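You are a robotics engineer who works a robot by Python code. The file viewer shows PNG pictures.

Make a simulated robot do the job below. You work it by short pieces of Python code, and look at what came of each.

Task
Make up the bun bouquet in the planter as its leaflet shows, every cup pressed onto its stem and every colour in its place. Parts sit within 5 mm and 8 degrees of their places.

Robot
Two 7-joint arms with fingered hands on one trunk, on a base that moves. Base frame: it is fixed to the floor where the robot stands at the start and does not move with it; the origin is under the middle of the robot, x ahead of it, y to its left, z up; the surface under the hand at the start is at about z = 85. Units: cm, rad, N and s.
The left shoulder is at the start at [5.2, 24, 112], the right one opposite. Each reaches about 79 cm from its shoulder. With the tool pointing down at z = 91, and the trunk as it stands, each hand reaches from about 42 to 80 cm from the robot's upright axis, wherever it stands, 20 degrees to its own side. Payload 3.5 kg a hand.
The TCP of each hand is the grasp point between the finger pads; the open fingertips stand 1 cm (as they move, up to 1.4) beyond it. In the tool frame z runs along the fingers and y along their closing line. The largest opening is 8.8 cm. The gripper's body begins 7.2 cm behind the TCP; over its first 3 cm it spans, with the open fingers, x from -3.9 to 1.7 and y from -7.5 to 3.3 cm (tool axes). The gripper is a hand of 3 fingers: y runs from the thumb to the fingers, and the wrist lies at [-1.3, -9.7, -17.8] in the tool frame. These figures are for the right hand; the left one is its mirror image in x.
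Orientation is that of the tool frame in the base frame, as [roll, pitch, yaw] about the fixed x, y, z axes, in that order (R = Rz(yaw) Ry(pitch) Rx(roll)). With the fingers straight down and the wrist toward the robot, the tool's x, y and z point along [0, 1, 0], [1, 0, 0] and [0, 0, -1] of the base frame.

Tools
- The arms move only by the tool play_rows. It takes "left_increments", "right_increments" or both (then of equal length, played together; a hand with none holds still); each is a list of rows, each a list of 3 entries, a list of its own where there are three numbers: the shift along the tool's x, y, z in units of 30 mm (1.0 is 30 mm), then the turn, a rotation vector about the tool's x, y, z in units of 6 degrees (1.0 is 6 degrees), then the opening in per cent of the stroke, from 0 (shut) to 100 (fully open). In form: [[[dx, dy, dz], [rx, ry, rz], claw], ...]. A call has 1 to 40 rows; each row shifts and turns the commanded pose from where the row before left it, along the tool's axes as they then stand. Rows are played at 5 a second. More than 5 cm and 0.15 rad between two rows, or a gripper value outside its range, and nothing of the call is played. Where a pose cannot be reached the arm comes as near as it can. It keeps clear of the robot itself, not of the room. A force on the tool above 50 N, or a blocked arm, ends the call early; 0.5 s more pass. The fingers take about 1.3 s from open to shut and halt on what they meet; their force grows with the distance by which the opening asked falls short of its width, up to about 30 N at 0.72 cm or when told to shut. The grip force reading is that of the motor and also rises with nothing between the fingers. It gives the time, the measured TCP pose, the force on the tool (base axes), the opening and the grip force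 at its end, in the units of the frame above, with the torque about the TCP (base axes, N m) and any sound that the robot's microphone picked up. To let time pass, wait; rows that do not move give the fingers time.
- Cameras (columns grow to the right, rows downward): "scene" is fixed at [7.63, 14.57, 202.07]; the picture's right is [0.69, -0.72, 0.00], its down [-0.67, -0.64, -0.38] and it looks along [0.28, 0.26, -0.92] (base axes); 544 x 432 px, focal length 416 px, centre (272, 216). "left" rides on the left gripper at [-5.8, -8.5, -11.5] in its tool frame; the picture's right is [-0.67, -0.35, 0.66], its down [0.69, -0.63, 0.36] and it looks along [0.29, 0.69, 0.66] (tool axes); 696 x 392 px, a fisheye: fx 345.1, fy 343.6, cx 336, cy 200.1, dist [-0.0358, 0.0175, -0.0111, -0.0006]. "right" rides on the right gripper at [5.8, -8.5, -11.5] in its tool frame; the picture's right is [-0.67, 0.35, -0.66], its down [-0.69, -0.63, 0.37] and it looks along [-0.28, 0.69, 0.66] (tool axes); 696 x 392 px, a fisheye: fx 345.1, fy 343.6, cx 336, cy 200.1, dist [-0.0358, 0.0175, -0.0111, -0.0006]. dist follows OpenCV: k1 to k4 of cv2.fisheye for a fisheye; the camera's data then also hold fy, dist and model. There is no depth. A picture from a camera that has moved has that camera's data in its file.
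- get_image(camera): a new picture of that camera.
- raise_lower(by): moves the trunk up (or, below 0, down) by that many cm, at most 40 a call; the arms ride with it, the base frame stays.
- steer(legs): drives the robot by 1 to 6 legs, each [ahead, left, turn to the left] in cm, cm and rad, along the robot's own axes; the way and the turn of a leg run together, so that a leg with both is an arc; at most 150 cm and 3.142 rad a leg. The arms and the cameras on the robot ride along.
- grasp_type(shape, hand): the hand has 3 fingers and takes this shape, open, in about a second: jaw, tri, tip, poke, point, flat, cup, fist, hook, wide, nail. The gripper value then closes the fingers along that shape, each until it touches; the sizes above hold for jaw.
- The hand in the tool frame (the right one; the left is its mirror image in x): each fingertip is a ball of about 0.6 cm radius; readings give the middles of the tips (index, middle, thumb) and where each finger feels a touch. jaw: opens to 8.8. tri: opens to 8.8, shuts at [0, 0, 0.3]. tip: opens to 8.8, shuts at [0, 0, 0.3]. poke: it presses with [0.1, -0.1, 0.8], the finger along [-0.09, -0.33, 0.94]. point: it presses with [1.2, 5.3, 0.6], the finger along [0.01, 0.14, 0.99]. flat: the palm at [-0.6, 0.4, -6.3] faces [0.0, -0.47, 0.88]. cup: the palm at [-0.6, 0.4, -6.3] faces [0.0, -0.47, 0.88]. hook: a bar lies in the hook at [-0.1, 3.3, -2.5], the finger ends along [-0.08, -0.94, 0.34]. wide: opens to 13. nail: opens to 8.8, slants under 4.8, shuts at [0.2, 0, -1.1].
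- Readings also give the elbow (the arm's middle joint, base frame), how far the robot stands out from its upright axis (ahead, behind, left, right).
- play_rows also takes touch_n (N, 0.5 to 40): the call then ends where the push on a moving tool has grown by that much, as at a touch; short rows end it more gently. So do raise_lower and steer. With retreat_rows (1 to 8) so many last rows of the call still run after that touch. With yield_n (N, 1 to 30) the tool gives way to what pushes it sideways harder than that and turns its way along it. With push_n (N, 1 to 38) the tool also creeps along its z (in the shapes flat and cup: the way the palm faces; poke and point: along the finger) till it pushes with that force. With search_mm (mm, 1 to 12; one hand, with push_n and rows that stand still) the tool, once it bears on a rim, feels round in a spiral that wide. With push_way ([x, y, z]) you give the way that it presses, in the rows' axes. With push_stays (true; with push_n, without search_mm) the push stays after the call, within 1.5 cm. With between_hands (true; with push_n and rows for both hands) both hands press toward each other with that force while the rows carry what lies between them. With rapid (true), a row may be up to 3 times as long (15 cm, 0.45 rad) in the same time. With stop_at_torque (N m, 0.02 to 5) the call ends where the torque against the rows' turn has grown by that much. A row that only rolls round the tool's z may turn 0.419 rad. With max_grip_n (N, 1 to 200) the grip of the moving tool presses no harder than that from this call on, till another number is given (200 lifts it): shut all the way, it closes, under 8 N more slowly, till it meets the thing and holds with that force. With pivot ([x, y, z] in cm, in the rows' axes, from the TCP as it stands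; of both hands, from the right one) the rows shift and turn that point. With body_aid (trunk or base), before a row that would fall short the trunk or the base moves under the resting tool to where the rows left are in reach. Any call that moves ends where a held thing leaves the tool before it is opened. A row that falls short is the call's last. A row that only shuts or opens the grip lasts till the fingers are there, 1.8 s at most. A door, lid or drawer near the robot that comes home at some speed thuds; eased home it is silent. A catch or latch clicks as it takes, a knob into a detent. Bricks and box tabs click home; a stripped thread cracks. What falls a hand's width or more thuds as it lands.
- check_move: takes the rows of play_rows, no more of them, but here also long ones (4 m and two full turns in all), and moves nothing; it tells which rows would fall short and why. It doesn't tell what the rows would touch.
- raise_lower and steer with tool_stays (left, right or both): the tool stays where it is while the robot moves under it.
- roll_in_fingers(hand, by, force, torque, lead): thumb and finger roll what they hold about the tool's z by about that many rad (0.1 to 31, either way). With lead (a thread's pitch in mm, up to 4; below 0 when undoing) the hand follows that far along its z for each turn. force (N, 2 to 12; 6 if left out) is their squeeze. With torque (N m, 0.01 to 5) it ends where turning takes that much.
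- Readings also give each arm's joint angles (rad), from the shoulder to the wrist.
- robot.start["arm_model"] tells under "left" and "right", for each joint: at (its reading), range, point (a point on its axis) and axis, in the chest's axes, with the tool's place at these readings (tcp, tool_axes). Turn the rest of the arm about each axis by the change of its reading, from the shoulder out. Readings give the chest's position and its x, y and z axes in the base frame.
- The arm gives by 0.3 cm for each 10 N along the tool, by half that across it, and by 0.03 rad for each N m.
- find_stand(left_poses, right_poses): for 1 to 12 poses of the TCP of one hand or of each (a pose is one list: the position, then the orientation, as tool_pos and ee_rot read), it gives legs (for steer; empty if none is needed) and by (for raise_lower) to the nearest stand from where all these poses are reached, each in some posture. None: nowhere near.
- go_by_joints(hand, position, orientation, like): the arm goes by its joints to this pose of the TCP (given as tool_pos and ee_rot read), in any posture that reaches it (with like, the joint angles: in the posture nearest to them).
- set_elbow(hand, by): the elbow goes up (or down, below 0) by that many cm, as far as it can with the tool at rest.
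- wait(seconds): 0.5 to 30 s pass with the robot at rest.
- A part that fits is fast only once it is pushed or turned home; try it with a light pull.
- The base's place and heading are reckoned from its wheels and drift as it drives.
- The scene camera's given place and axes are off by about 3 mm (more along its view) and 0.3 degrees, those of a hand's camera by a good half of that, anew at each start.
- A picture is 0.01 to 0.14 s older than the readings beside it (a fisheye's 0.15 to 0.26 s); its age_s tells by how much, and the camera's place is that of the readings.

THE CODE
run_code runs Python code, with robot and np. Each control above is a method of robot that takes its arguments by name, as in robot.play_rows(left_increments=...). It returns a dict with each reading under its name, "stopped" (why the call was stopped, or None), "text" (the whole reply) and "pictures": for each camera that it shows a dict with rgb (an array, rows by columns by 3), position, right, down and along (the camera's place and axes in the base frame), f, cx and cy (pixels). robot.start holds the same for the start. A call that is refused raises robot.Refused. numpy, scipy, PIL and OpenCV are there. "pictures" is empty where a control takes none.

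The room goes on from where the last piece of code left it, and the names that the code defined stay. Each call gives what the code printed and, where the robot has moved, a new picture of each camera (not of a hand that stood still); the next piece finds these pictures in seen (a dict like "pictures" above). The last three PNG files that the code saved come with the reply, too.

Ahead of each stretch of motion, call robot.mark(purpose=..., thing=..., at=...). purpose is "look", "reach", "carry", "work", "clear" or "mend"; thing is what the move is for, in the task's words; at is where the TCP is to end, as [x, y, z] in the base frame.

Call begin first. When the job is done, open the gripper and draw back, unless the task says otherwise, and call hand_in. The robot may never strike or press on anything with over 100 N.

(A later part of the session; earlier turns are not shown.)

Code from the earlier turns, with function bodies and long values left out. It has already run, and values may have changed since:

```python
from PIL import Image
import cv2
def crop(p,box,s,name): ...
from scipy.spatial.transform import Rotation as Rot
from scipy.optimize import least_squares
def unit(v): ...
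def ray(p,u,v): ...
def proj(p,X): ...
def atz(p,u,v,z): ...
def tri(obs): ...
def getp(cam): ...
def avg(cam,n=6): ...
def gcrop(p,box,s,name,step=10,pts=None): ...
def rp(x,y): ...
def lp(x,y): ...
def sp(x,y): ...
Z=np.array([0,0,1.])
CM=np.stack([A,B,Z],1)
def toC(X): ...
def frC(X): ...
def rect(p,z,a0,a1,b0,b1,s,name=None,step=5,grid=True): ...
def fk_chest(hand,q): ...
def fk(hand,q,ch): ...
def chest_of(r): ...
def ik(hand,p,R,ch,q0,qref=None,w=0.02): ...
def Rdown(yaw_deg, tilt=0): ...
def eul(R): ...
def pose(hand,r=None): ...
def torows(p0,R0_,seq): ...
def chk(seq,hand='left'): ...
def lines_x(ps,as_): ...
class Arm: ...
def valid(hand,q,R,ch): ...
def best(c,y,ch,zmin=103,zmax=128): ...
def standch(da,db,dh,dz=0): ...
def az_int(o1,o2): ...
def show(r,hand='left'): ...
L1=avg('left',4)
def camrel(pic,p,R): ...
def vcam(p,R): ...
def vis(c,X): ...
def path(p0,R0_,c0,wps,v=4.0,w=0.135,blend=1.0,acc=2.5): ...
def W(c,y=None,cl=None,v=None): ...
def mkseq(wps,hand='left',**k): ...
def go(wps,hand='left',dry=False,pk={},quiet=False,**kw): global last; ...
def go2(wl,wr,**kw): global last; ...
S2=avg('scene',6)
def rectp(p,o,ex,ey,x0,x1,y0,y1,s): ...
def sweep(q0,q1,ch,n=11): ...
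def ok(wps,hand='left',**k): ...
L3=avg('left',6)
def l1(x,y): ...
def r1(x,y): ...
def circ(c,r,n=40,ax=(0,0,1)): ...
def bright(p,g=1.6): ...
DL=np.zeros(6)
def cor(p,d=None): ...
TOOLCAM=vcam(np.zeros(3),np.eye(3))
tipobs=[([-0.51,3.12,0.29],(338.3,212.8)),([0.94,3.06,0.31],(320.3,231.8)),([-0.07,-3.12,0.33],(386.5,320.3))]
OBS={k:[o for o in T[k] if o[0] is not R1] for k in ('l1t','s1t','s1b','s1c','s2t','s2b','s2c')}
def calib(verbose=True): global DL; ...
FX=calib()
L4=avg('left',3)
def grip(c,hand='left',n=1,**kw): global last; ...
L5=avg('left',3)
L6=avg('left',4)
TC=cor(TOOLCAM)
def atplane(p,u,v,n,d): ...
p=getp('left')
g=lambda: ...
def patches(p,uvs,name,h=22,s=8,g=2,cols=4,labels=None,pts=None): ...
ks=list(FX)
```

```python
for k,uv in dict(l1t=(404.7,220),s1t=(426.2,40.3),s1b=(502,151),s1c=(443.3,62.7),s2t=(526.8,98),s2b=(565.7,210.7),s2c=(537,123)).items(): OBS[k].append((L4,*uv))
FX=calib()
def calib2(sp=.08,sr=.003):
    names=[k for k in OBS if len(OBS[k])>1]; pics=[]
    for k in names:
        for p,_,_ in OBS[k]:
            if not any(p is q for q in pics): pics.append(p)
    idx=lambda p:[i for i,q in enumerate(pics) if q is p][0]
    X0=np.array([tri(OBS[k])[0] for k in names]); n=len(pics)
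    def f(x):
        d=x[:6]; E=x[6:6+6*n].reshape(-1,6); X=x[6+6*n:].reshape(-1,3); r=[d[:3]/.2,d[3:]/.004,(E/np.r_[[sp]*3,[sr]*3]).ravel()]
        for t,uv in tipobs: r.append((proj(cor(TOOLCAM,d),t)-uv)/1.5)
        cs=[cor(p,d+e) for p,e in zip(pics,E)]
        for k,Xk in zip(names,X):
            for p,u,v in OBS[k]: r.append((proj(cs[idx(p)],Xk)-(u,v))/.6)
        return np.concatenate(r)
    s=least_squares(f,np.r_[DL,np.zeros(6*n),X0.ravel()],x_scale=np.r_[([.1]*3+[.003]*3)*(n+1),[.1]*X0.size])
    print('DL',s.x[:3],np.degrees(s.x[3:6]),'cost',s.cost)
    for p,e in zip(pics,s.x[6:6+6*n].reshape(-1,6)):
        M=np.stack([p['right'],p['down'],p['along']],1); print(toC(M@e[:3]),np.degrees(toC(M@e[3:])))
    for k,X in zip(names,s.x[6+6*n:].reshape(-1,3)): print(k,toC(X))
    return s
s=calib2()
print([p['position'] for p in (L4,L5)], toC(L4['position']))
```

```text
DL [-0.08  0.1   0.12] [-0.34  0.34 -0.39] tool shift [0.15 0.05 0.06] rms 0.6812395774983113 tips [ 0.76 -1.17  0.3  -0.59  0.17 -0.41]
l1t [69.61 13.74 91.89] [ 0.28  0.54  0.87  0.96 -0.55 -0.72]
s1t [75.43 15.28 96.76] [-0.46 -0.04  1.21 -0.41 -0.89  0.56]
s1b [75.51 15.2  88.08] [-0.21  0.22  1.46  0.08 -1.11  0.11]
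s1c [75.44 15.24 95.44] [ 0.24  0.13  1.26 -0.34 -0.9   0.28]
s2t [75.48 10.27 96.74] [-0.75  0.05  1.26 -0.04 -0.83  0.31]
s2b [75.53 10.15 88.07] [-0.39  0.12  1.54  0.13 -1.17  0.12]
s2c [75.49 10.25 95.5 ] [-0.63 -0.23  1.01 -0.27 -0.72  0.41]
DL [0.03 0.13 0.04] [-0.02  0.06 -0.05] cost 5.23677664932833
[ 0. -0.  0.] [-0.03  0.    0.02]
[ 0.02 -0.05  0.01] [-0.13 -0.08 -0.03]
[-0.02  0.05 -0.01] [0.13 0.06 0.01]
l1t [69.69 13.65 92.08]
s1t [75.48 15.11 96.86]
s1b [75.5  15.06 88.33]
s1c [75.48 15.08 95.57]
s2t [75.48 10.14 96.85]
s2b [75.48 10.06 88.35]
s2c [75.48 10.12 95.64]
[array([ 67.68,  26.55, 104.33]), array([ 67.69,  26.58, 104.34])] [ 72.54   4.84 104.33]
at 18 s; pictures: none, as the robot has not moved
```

```python
DL=s.x[:6].copy(); TC=cor(TOOLCAM)
def leaf_model(top,heading,lean=5.8,leandir=None,elev=22):
    # outline of blade and stalk axis, C frame; top = centre of the stalk's top
    h=np.radians(heading); d=np.array([np.cos(h),np.sin(h),0]); sdv=np.array([-np.sin(h),np.cos(h),0])
    Rl=Rot.from_rotvec(sdv*np.radians(lean)).as_matrix()
    e=np.radians(elev); bx=d*np.cos(e)+Z*np.sin(e)
    ss=np.linspace(0,6,25); w=1.78*np.sin(np.pi*np.clip((ss+.12)/6.15,0,1))**.8
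    o=np.vstack([np.outer(ss,bx)+np.outer(w,sdv),np.outer(ss,bx)-np.outer(w,sdv)])-Z*.2
    return np.array(top)+o@Rl.T
top=toC(atz(cor(L6),469.2,239.5,92.1)); base=toC(atz(cor(L6),492.7,252.3,88.35)); print(top,base)
gcrop(bright(L6,2),(375,220,510,320),9,'a.png',pts=proj(cor(L6),frC(leaf_model(top,185.5))))
```

```text
[70.37 13.44 92.1 ] [70.69 13.44 88.35]
at 18 s; pictures: a.png
```

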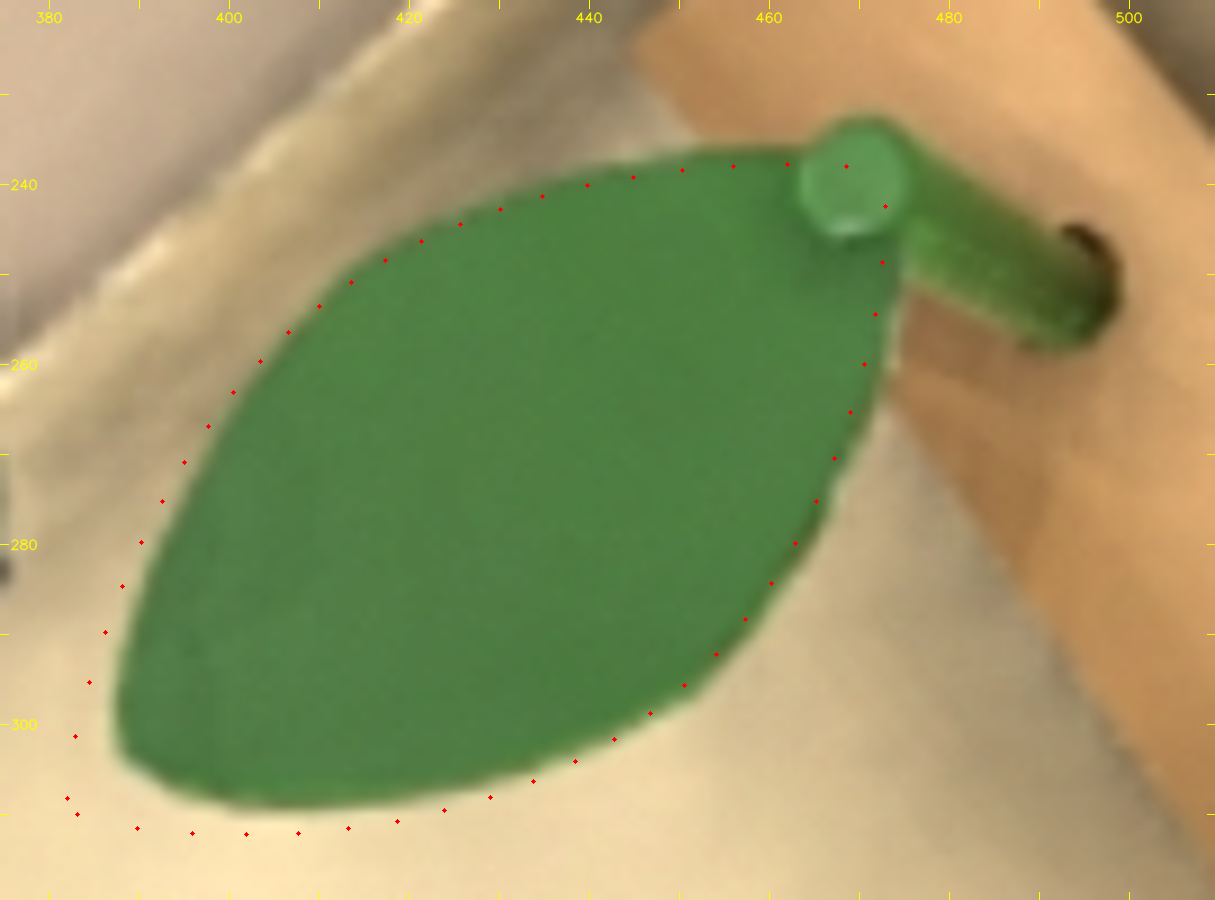

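```python
robot.mark(purpose='mend',thing='first leaf, regrip on its stalk',at=list(map(float,frC((70.73,13.45,89.85)))))
def tcp_for(pt,R,off): return toC(frC(pt)-R@np.array(off,float))
g=tcp_for((70.57,13.44,89.55),Rdown(77),(.15,-.05,.3));print(g)
go([((g[0],g[1],96),77,38,2.5),((g[0],g[1],94),77,38,1.5),(g,77,38,1.2)],touch_n=4)
L7=avg('left',3)
gcrop(bright(L7,2),(280,130,480,330),5.5,'a.png',pts=proj(cor(L7),frC(np.linspace(top,base,8))))
```

```text
[70.73 13.45 89.85]
t 22.6 stopped: None | C [70.87 13.5  90.03] yaw 77.1 z [ 0. -0. -1.] F [ 0.   -0.32  0.6 ] T [-0.01  0.01  0.01] open 3.12 grip 0.1
   q [ 0.87  0.07  0.48  1.37  0.09 -2.52  2.23] elbow [41.29 10.11 96.84] tips [[-0.48, 2.2, 0.37], [0.86, 2.25, 0.27], [0.02, -2.32, 0.16]]
   > left joints allow a turn about the tool's z of: [4.014, -0.698]
at 23 s; pictures: scene, left, a.png
```

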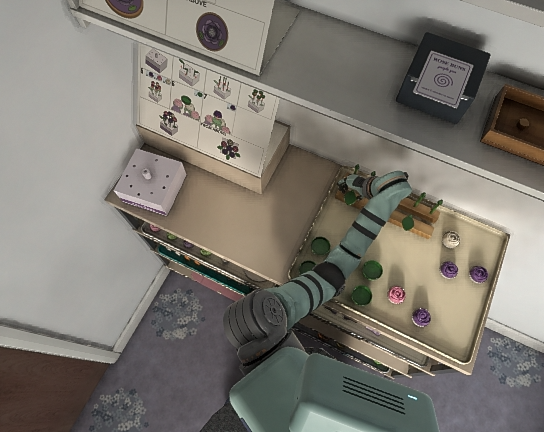

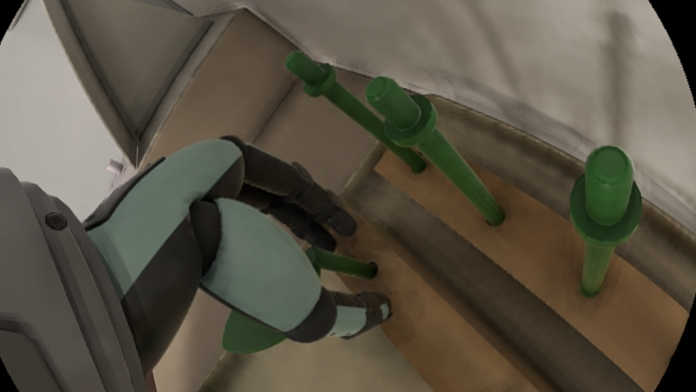

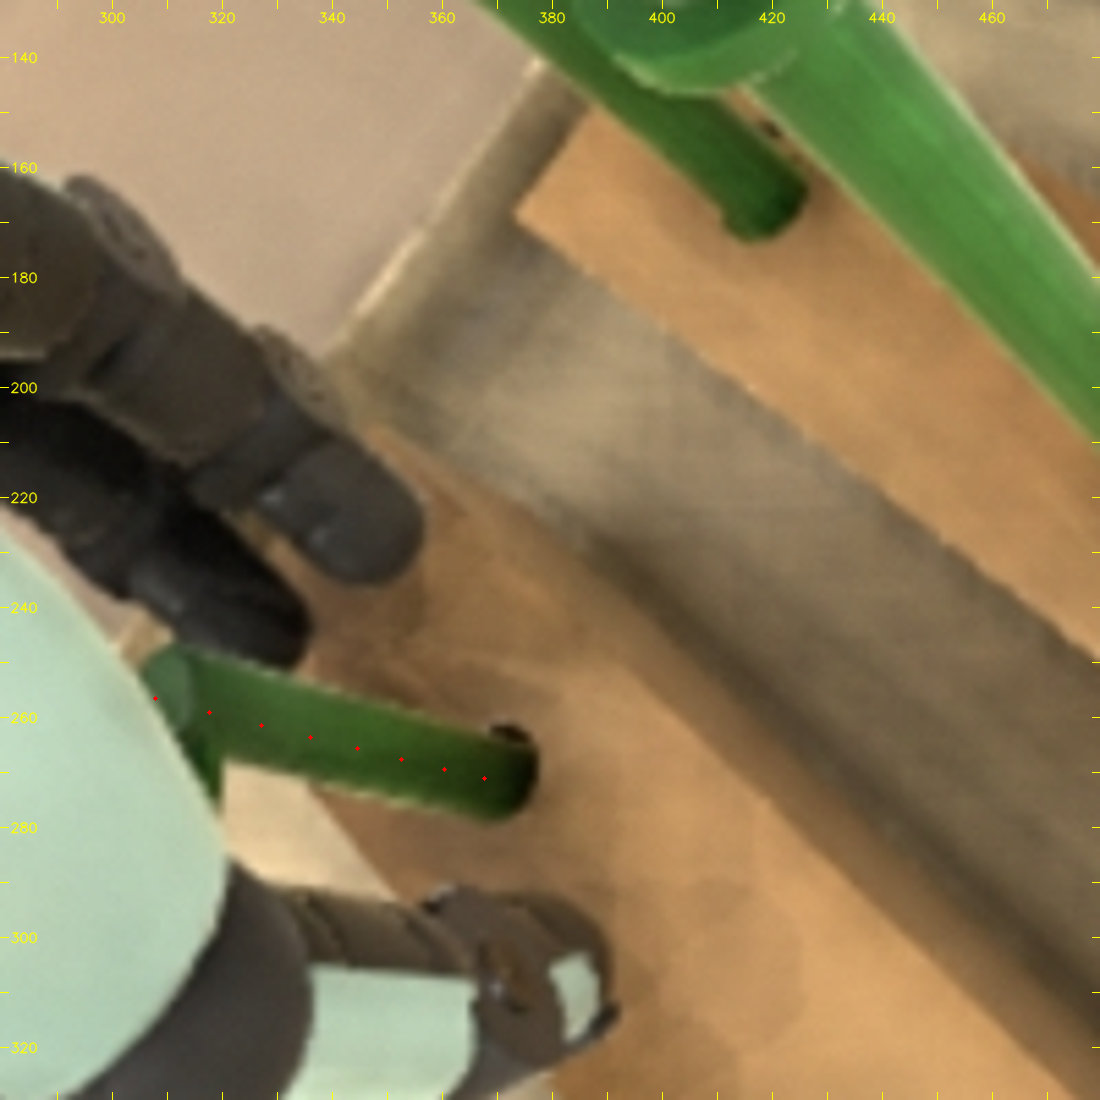

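```python
grip(0,max_grip_n=12)
L8=avg('left',3)
gcrop(bright(L8,2),(200,150,440,380),5,'a.png',pts=proj(cor(L8),frC(np.linspace(top,base,8))))
```

```text
t 24.9 stopped: None | C [70.84 13.47 89.9 ] yaw 77.1 z [-0. -0. -1.] F [0. 0. 1.] T [-0.02  0.01 -0.04] open 0.0 grip 8.2
   q [ 0.86  0.07  0.48  1.37  0.09 -2.52  2.23] elbow [41.29 10.11 96.84] tips [[-0.51, -0.17, 0.22], [1.03, 0.5, 0.37], [-0.09, -0.49, 0.17]]
   > left_touch: [[-0.2, 0.29, -1.16], [0.6, 0.33, 0.2], [-0.03, -0.18, 0.23]]
   > left joints allow a turn about the tool's z of: [4.014, -0.698]
at 25 s; pictures: scene, left, a.png
```

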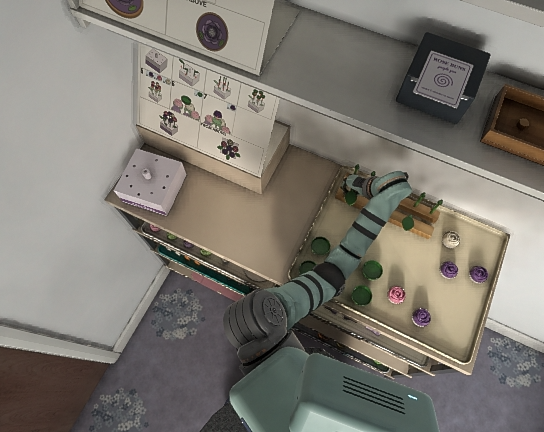

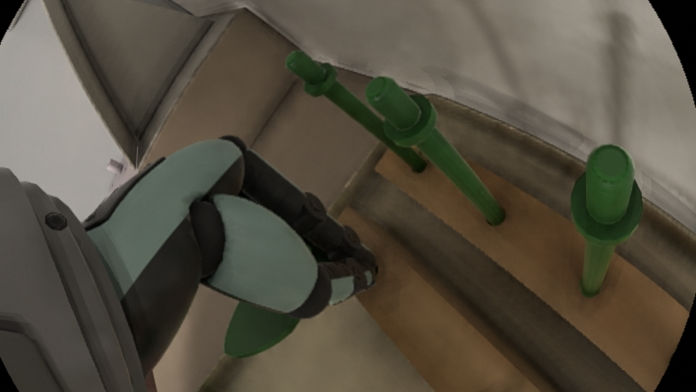

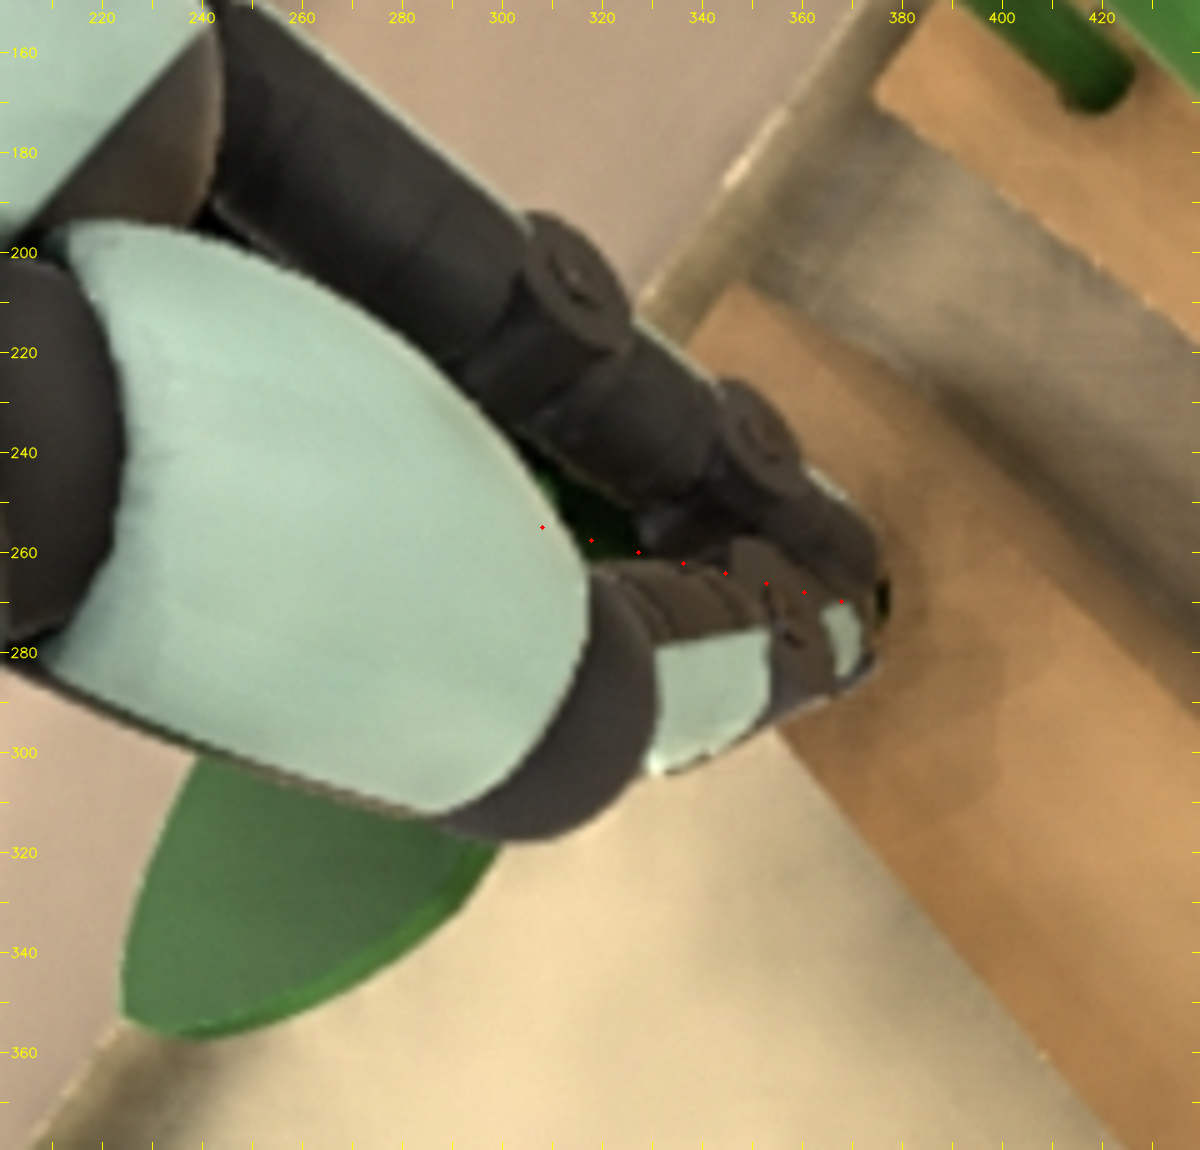

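```python
c=toC(pose('left')[0])
go([(c+[-.2,0,3.6],None,0,.6)],touch_n=2.5)
L9=avg('left',3)
gcrop(bright(L9,2),(200,150,480,380),4.5,'a.png')
```

```text
t 27.0 stopped: None | C [70.7  13.4  93.53] yaw 77.1 z [ 0. -0. -1.] F [-0.19 -0.26 -0.8 ] T [-0.02  0.01  0.02] open 0.0 grip 5.4
   q [ 0.93  0.05  0.53  1.42  0.06 -2.6   2.19] elbow [42.08  8.83 98.35] tips [[-0.43, -0.07, 0.22], [0.93, 0.2, 0.38], [0.12, -0.17, 0.02]]
   > left_touch: [[-0.21, 0.85, -1.03], [0.33, 1.23, -0.77], -]
   > left joints allow a turn about the tool's z of: [4.189, -0.873]
at 27 s; pictures: scene, left, a.png
```

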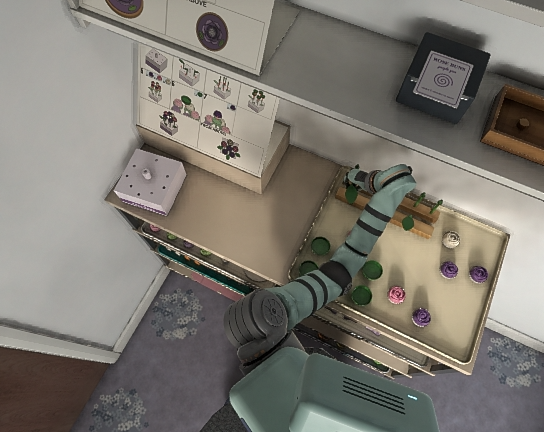

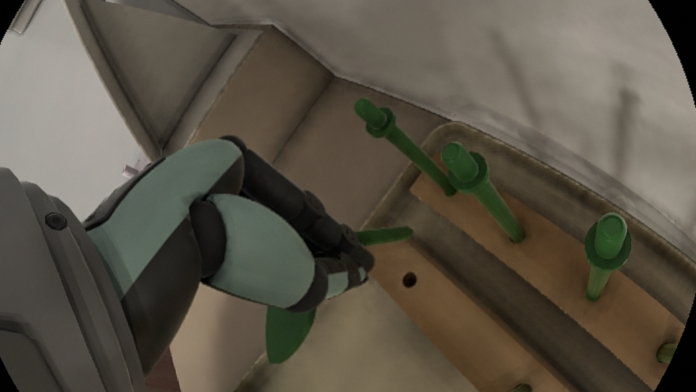

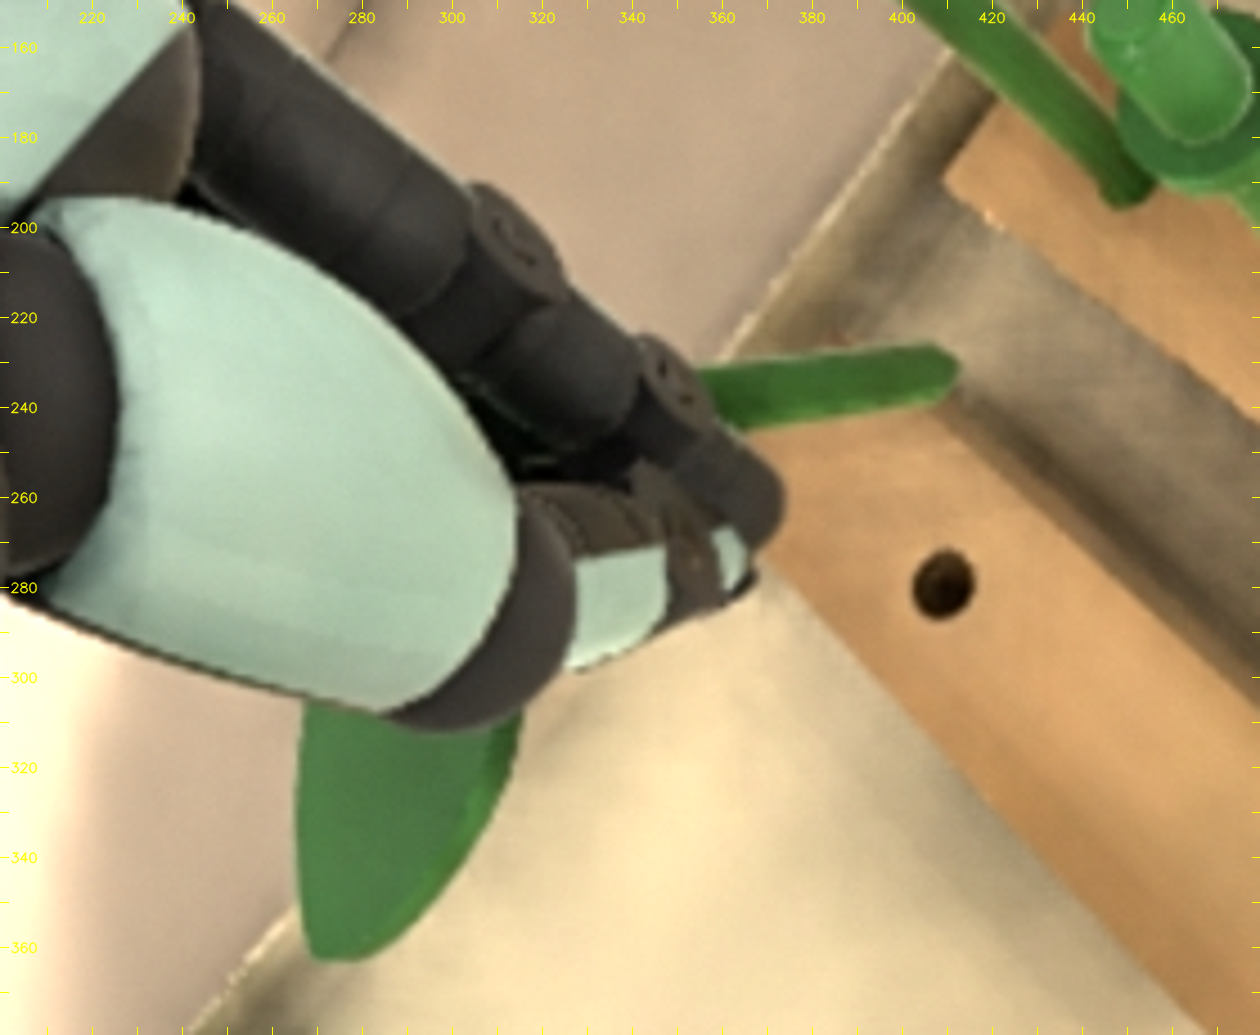

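```python
from scipy.ndimage import map_coordinates, binary_dilation
def greenness(p):
    x=cv2.GaussianBlur(p['rgb'].astype(np.float32),(0,0),.6); return (x[...,1]-np.maximum(x[...,0],x[...,2]))/(x.sum(2)+15)
def edgepts(p,box,excl=None,thr=.07,step=2,hand=True):
    """sub-pixel outline points of green things in box, leaving out borders with the dark/teal hand"""
    g=greenness(p); x=p['rgb'].astype(np.float32); u0,v0,u1,v1=box; s=4
    big=cv2.resize(g[v0:v1,u0:u1],None,fx=s,fy=s,interpolation=cv2.INTER_CUBIC)
    cs,_=cv2.findContours((big>thr).astype(np.uint8),cv2.RETR_EXTERNAL,cv2.CHAIN_APPROX_NONE)
    gy,gx=np.gradient(cv2.GaussianBlur(g,(0,0),1.)); out=[]
    for c in cs:
        if len(c)<60: continue
        for q in c[::s*step,0]:
            u=(q[0]+.5)/s-.5+u0; v=(q[1]+.5)/s-.5+v0
            if u<u0+1.5 or u>u1-2.5 or v<v0+1.5 or v>v1-2.5: continue
            n=-np.array([map_coordinates(gx,[[v],[u]],order=1)[0],map_coordinates(gy,[[v],[u]],order=1)[0]]); n=n/(np.linalg.norm(n)+1e-9)
            t=np.arange(-3,3.01,.25); prof=np.stack([map_coordinates(x[...,k],[v+t*n[1],u+t*n[0]],order=1,mode='nearest') for k in range(3)],1)
            o=prof[-1]; i=prof[0]
            if hand and (o[0]<o[1]*.97 or o[0]<i[0]*1.35): continue
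            f=(prof[:,0]-i[0])/(o[0]-i[0]); k=np.argmax(f>.5)
            if k==0: continue
            tt=t[k-1]+.25*(.5-f[k-1])/(f[k]-f[k-1]); pt=(u+tt*n[0],v+tt*n[1])
            if excl is not None and excl(*pt): continue
            out.append(pt)
    return np.array(out)
def sdist(hull,pts):
    a=hull; b=np.roll(hull,-1,0); e=b-a; w=pts[:,None]-a[None]
    t=np.clip((w*e).sum(2)/((e*e).sum(1)+1e-12),0,1); d=np.linalg.norm(w-t[...,None]*e,axis=2).min(1)
    cr=e[None,:,0]*w[...,1]-e[None,:,1]*w[...,0]; ins=(cr>=0).all(1)|(cr<=0).all(1); return np.where(ins,-d,d)
def hullof(uv): return uv[cv2.convexHull(uv.astype(np.float32),returnPoints=False)[:,0]]
def silres(cam,parts,R,t,pts):
    return np.min([sdist(hullof(proj(cam,P_@R.T+t)),pts) for P_ in parts],0)
def ring(r,z,n=28):
    a=np.linspace(0,2*np.pi,n,endpoint=False); return np.c_[r*np.cos(a),r*np.sin(a),np.full(n,z)]
def leafparts(m):
    # frame: origin at stalk top, z up, x toward blade
    L,el,w,pw,z0,s0,sk,r,SL=m
    u=np.linspace(0,1,31); ww=w*np.sin(np.pi*u**sk)**pw if True else 0; ww=np.nan_to_num(ww)
    bx=np.array([np.cos(el),0,np.sin(el)]); bn=np.array([-np.sin(el),0,np.cos(el)]); c=np.outer(s0+u*L,bx)+[0,0,z0]
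    bl=np.vstack([c+sg*np.outer(ww,[0,1,0])+th*bn for sg in (1,-1) for th in (-.08,.08)])
    return [bl,np.vstack([ring(r,0),ring(r,-SL+.35),ring(r*.55,-SL)])]
def drawfit(p,box,s,name,cam,parts,R,t,pts=None,g=1.8):
    gcrop(bright(p,g),box,s,name,pts=pts if pts is not None and len(pts) else None); im=np.array(Image.open(name))
    for P_ in parts:
        h=hullof(proj(cam,P_@R.T+t)); cv2.polylines(im,[np.round((h+.5-box[:2])*s).astype(np.int32)],True,(0,255,255),1,cv2.LINE_AA)
    Image.fromarray(im).save(name)
E3=edgepts(L3,(365,255,468,335));E4=edgepts(L4,(305,200,440,300));E1=edgepts(L1,(436,168,484,205))
E6=edgepts(L6,(380,225,486,315));E7=np.vstack([edgepts(L7,(215,300,300,362)),edgepts(L7,(322,245,362,285))])
E9=np.vstack([edgepts(L9,(355,218,420,252)),edgepts(L9,(258,308,325,370))])
print([len(e) for e in (E1,E3,E4,E6,E7,E9)])
def RC(h,lx=0,ly=0): return CM@Rot.from_rotvec([lx,ly,0]).as_matrix()@Rot.from_euler('z',np.radians(h)).as_matrix()
m0=np.array([5.8,.35,1.78,.8,-.2,-.1,1.,.33,6.7])
def f(x):
    m=np.r_[x[:8],6.7]; parts=leafparts(m); r=[]
    for sl,pics in ((slice(8,14),((L1,E1,0),(L3,E3,1),(L4,E4,2))),(slice(14,20),((L6,E6,3),(L7,E7,4)))):
        y=x[sl]; R=RC(y[3],y[4],y[5]); t=frC(y[:3])
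        for p,E,i in pics: r.append(silres(cor(p),parts,R,t+x[20+3*i:23+3*i],E)/.5)
    r.append(x[20:]/.05); r.append([(x[10]-x[16])/.03,(x[10]-92.1)/.15]); return np.concatenate(r)
x0=np.r_[m0[:8],69.69,13.65,92.1,181,0,-.1,70.37,13.44,92.1,185.5,0,-.1,np.zeros(15)]
s=least_squares(f,x0,loss='soft_l1',x_scale=np.r_[[.1]*8,[.1,.1,.1,2,.03,.03]*2,[.05]*15]); print(s.x[:8],np.degrees(s.x[1]),s.x[8:14],np.degrees(s.x[12:14]),s.x[14:20],np.degrees(s.x[18:20]),s.x[20:],np.sqrt(np.mean(s.fun**2)))
LM=np.r_[s.x[:8],6.7]
drawfit(L4,(300,195,470,305),6,'a.png',cor(L4),leafparts(LM),RC(*s.x[11:14]),frC(s.x[8:11])+s.x[26:29],E4)
drawfit(L7,(200,220,400,370),5,'b.png',cor(L7),leafparts(LM),RC(*s.x[17:20]),frC(s.x[14:17])+s.x[32:35],E7)
```

```text
[37, 89, 125, 121, 79, 120]
[ 5.95  0.32  1.76  0.76 -0.45 -0.17  1.03  0.33] 18.500680305920067 [ 69.75  13.59  92.15 178.87   0.02  -0.05] [ 1.08 -2.59] [ 70.4   13.49  92.14 183.52   0.05  -0.04] [ 2.96 -2.57] [ 0.   -0.03  0.02 -0.1   0.11  0.01  0.08 -0.02  0.02  0.03 -0.01 -0.02 -0.03  0.01 -0.02] 0.7665876857227532
at 27 s; pictures: a.png, b.png
```

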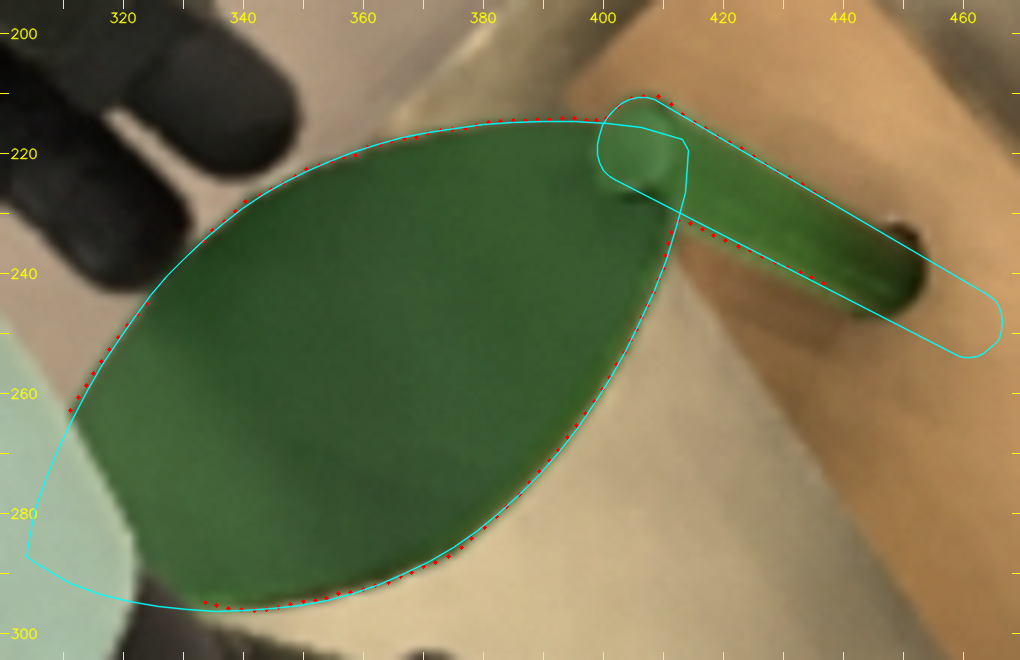

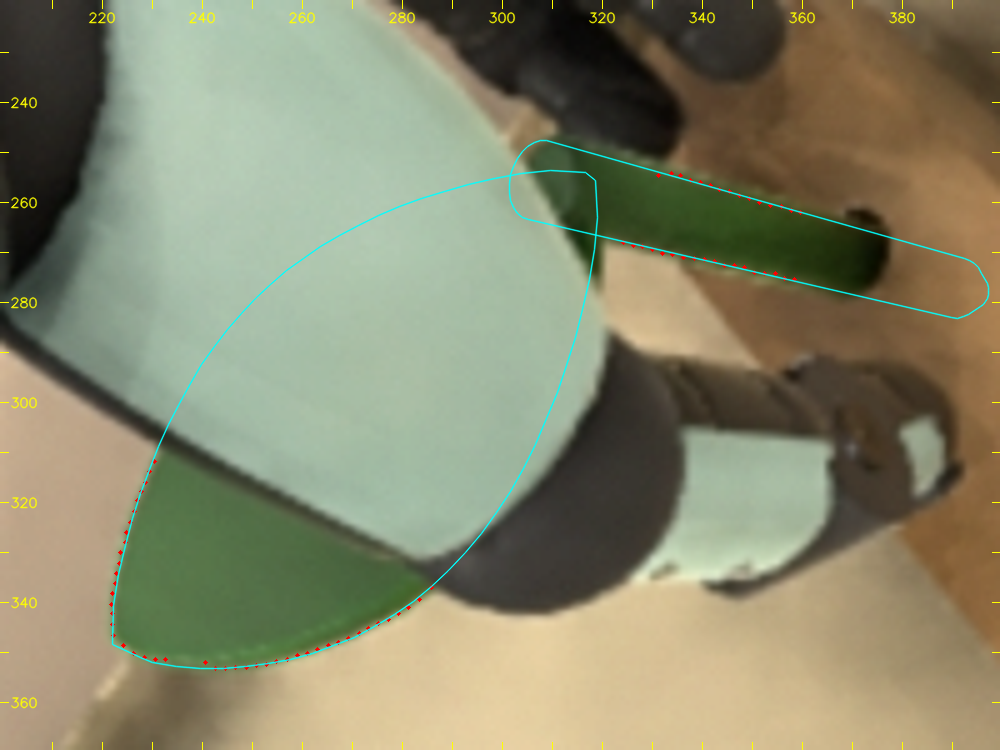

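```python
L9=avg('left',4); E9=np.vstack([edgepts(L9,(355,218,420,252)),edgepts(L9,(258,308,325,370))])
S4=avg('scene',8)
p9,R9=pose('left')
touch=np.array([[-0.21,0.85,-1.03],[0.33,1.23,-0.77]])
def leafR(az,rv):  # leaf frame in tool frame; az: blade direction in the tool's xy plane
    return Rot.from_rotvec(rv).as_matrix()@Rot.from_euler('z',az).as_matrix()@np.diag([1,-1,-1.])
sols=[]
for az in (-.3,-.7,-1.1):
  for rx in (-.3,-.7,-1.):
    def f(x):
        m=LM.copy(); m[8]=x[6]; R=leafR(x[3],[x[4],x[5],0]); t=x[:3]
        d=(touch-t)@R; return np.r_[silres(TC,leafparts(m),R,t,E9)/.5,(np.hypot(d[:,0],d[:,1])-.3)/.15,(x[6]-6.4)/.4]
    s=least_squares(f,[.2,0,-2,az,rx,0,6.4],loss='soft_l1',x_scale=[.1]*3+[.05]*3+[.1]); R=leafR(s.x[3],[s.x[4],s.x[5],0])
    sols.append((s.cost,s.x)); print('%.1f'%s.cost,s.x,'down',-R[:,2],'blade',R[:,0],'foot',s.x[:3]-R[:,2]*s.x[6],s.fun[-3:])
x=min(sols,key=lambda t:t[0])[1]; m=LM.copy(); m[8]=x[6]; Rl=leafR(x[3],[x[4],x[5],0])
drawfit(L9,(240,200,430,375),6,'a.png',TC,leafparts(m),Rl,x[:3],E9)
drawfit(S4,(335,160,385,215),16,'b.png',S4,leafparts(m),R9@Rl,p9+R9@x[:3]+frC([.2,.35,-.2]))
```

```text
102.3 [ 0.47  0.55 -2.55 -0.57 -0.13 -0.42  6.54] down [-0.41  0.13  0.9 ] blade [ 0.75 -0.51  0.42] foot [-2.21  1.4   3.35] [-1.47  3.07  0.34]
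102.3 [ 0.47  0.55 -2.55 -0.57 -0.13 -0.42  6.54] down [-0.41  0.13  0.9 ] blade [ 0.75 -0.51  0.42] foot [-2.21  1.4   3.35] [-1.47  3.07  0.34]
102.3 [ 0.47  0.55 -2.55 -0.57 -0.13 -0.42  6.54] down [-0.41  0.13  0.9 ] blade [ 0.75 -0.51  0.42] foot [-2.21  1.4   3.35] [-1.47  3.07  0.34]
102.5 [ 0.48  0.55 -2.55 -0.57 -0.14 -0.43  6.54] down [-0.41  0.13  0.9 ] blade [ 0.75 -0.51  0.42] foot [-2.21  1.41  3.35] [-1.46  3.03  0.35]
102.3 [ 0.47  0.55 -2.55 -0.57 -0.13 -0.42  6.54] down [-0.41  0.13  0.9 ] blade [ 0.75 -0.51  0.42] foot [-2.21  1.4   3.35] [-1.47  3.07  0.34]
102.3 [ 0.47  0.55 -2.55 -0.57 -0.13 -0.42  6.54] down [-0.41  0.13  0.9 ] blade [ 0.75 -0.51  0.42] foot [-2.21  1.4   3.35] [-1.47  3.07  0.34]
102.3 [ 0.47  0.55 -2.55 -0.57 -0.13 -0.42  6.54] down [-0.41  0.13  0.9 ] blade [ 0.75 -0.51  0.42] foot [-2.21  1.4   3.35] [-1.47  3.07  0.34]
102.3 [ 0.47  0.55 -2.55 -0.57 -0.13 -0.42  6.54] down [-0.41  0.13  0.9 ] blade [ 0.75 -0.51  0.42] foot [-2.21  1.4   3.35] [-1.47  3.07  0.34]
102.5 [ 0.48  0.55 -2.55 -0.57 -0.14 -0.43  6.54] down [-0.41  0.13  0.9 ] blade [ 0.75 -0.51  0.42] foot [-2.21  1.41  3.35] [-1.46  3.03  0.35]
at 27 s; pictures: a.png, b.png
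```

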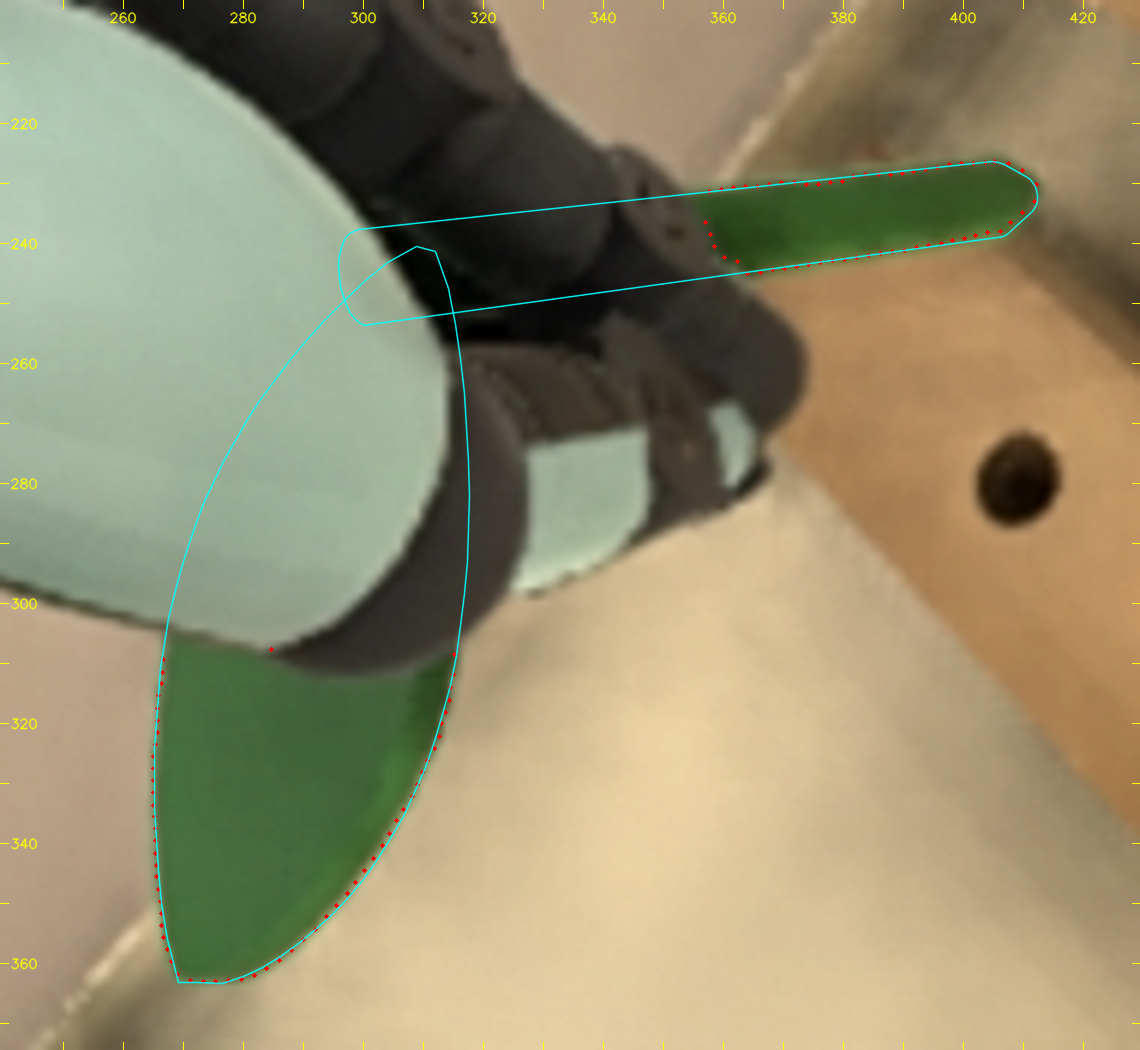

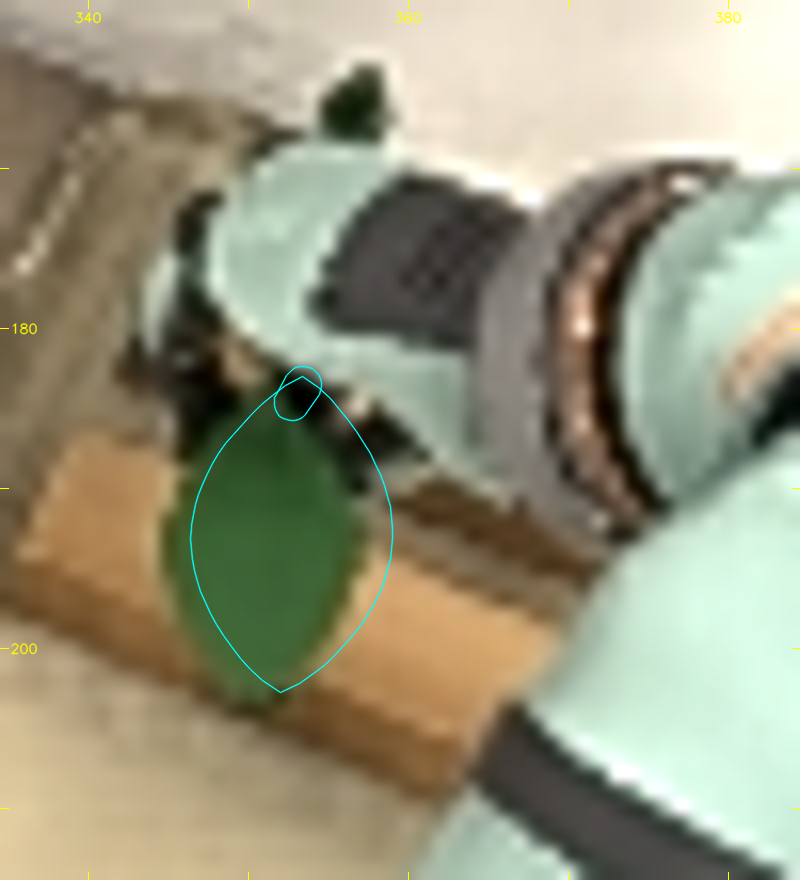

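```python
Kp=dict(s1t=(75.48,15.11,96.86),s1b=(75.5,15.06,88.33),s2t=(75.48,10.14,96.85),s2b=(75.48,10.06,88.35),l1t=(69.72,13.62,92.1))
E_S2=edgepts(S2,(338,189,357,210),step=1,hand=False)
def shifted(p,d):
    q=dict(p); q['position']=np.array(p['position'])+frC(d); return q
s=least_squares(lambda d: silres(shifted(S2,[d[0],d[1],0]),leafparts(LM),RC(178.87,.02,-.05),frC([69.75,13.59,92.15]),E_S2),[0,0],loss='soft_l1'); SD=[s.x[0],s.x[1],0]; print(SD,np.sqrt(np.mean(s.fun**2)))
patches(S2,[proj(shifted(S2,SD),frC(v)) for v in Kp.values()],'c.png',h=10,s=14,cols=5,g=1.4)
ES=edgepts(S4,(342,186,360,207),step=1,hand=False); ES=ES[ES[:,1]>191]
E9=E9[~((E9[:,0]<364)&(E9[:,1]>233)&(E9[:,1]<244.2))&~((E9[:,0]>280)&(E9[:,0]<310)&(E9[:,1]<315)&(E9[:,1]>300))]
SC=shifted(S4,SD)
for wt in (.15,.05,5):
    def f(x):
        m=LM.copy(); m[8]=x[6]; R=leafR(x[3],[x[4],x[5],0]); t=x[:3]
        d=(touch-t)@R; return np.r_[silres(TC,leafparts(m),R,t,E9)/.7,silres(SC,leafparts(m),R9@R,p9+R9@t+x[7:10],ES)/.4,x[7:10]/.05,(np.hypot(d[:,0],d[:,1])-.3)/wt,(x[6]-6.4)/.4]
    s=least_squares(f,[.2,0,-2,-.5,-.5,-.2,6.4,0,0,0],x_scale=[.1]*3+[.05]*3+[.1]*4); R=leafR(s.x[3],[s.x[4],s.x[5],0])
    print('%.1f'%s.cost,s.x,'down',-R[:,2],'blade',R[:,0],'foot',s.x[:3]-R[:,2]*s.x[6],s.fun[-3:]*[wt,wt,.4])
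    if wt==.15: x=s.x
m=LM.copy(); m[8]=x[6]; Rl=leafR(x[3],[x[4],x[5],0])
drawfit(L9,(240,200,430,375),6,'a.png',TC,leafparts(m),Rl,x[:3],E9)
drawfit(S4,(335,160,385,215),16,'b.png',SC,leafparts(m),R9@Rl,p9+R9@x[:3]+x[7:10],ES)
```

```text
[np.float64(0.01316058812105412), np.float64(-0.6527118359237377), 0] 0.6569272875031743
53.2 [ 0.64  0.67 -2.42 -0.58 -0.15 -0.42  6.83 -0.09 -0.1  -0.06] down [-0.4   0.15  0.9 ] blade [ 0.75 -0.51  0.42] foot [-2.12  1.69  3.74] [-0.08  0.2   0.43]
56.4 [ 0.69  0.74 -2.37 -0.59 -0.16 -0.41  6.97 -0.07 -0.12 -0.05] down [-0.4   0.15  0.9 ] blade [ 0.74 -0.52  0.42] foot [-2.08  1.81  3.93] [0.01 0.1  0.57]
51.8 [ 0.61  0.63 -2.45 -0.57 -0.15 -0.42  6.75 -0.11 -0.09 -0.07] down [-0.41  0.15  0.9 ] blade [ 0.75 -0.51  0.42] foot [-2.15  1.61  3.63] [-0.14  0.26  0.35]
at 27 s; pictures: c.png, a.png, b.png
```

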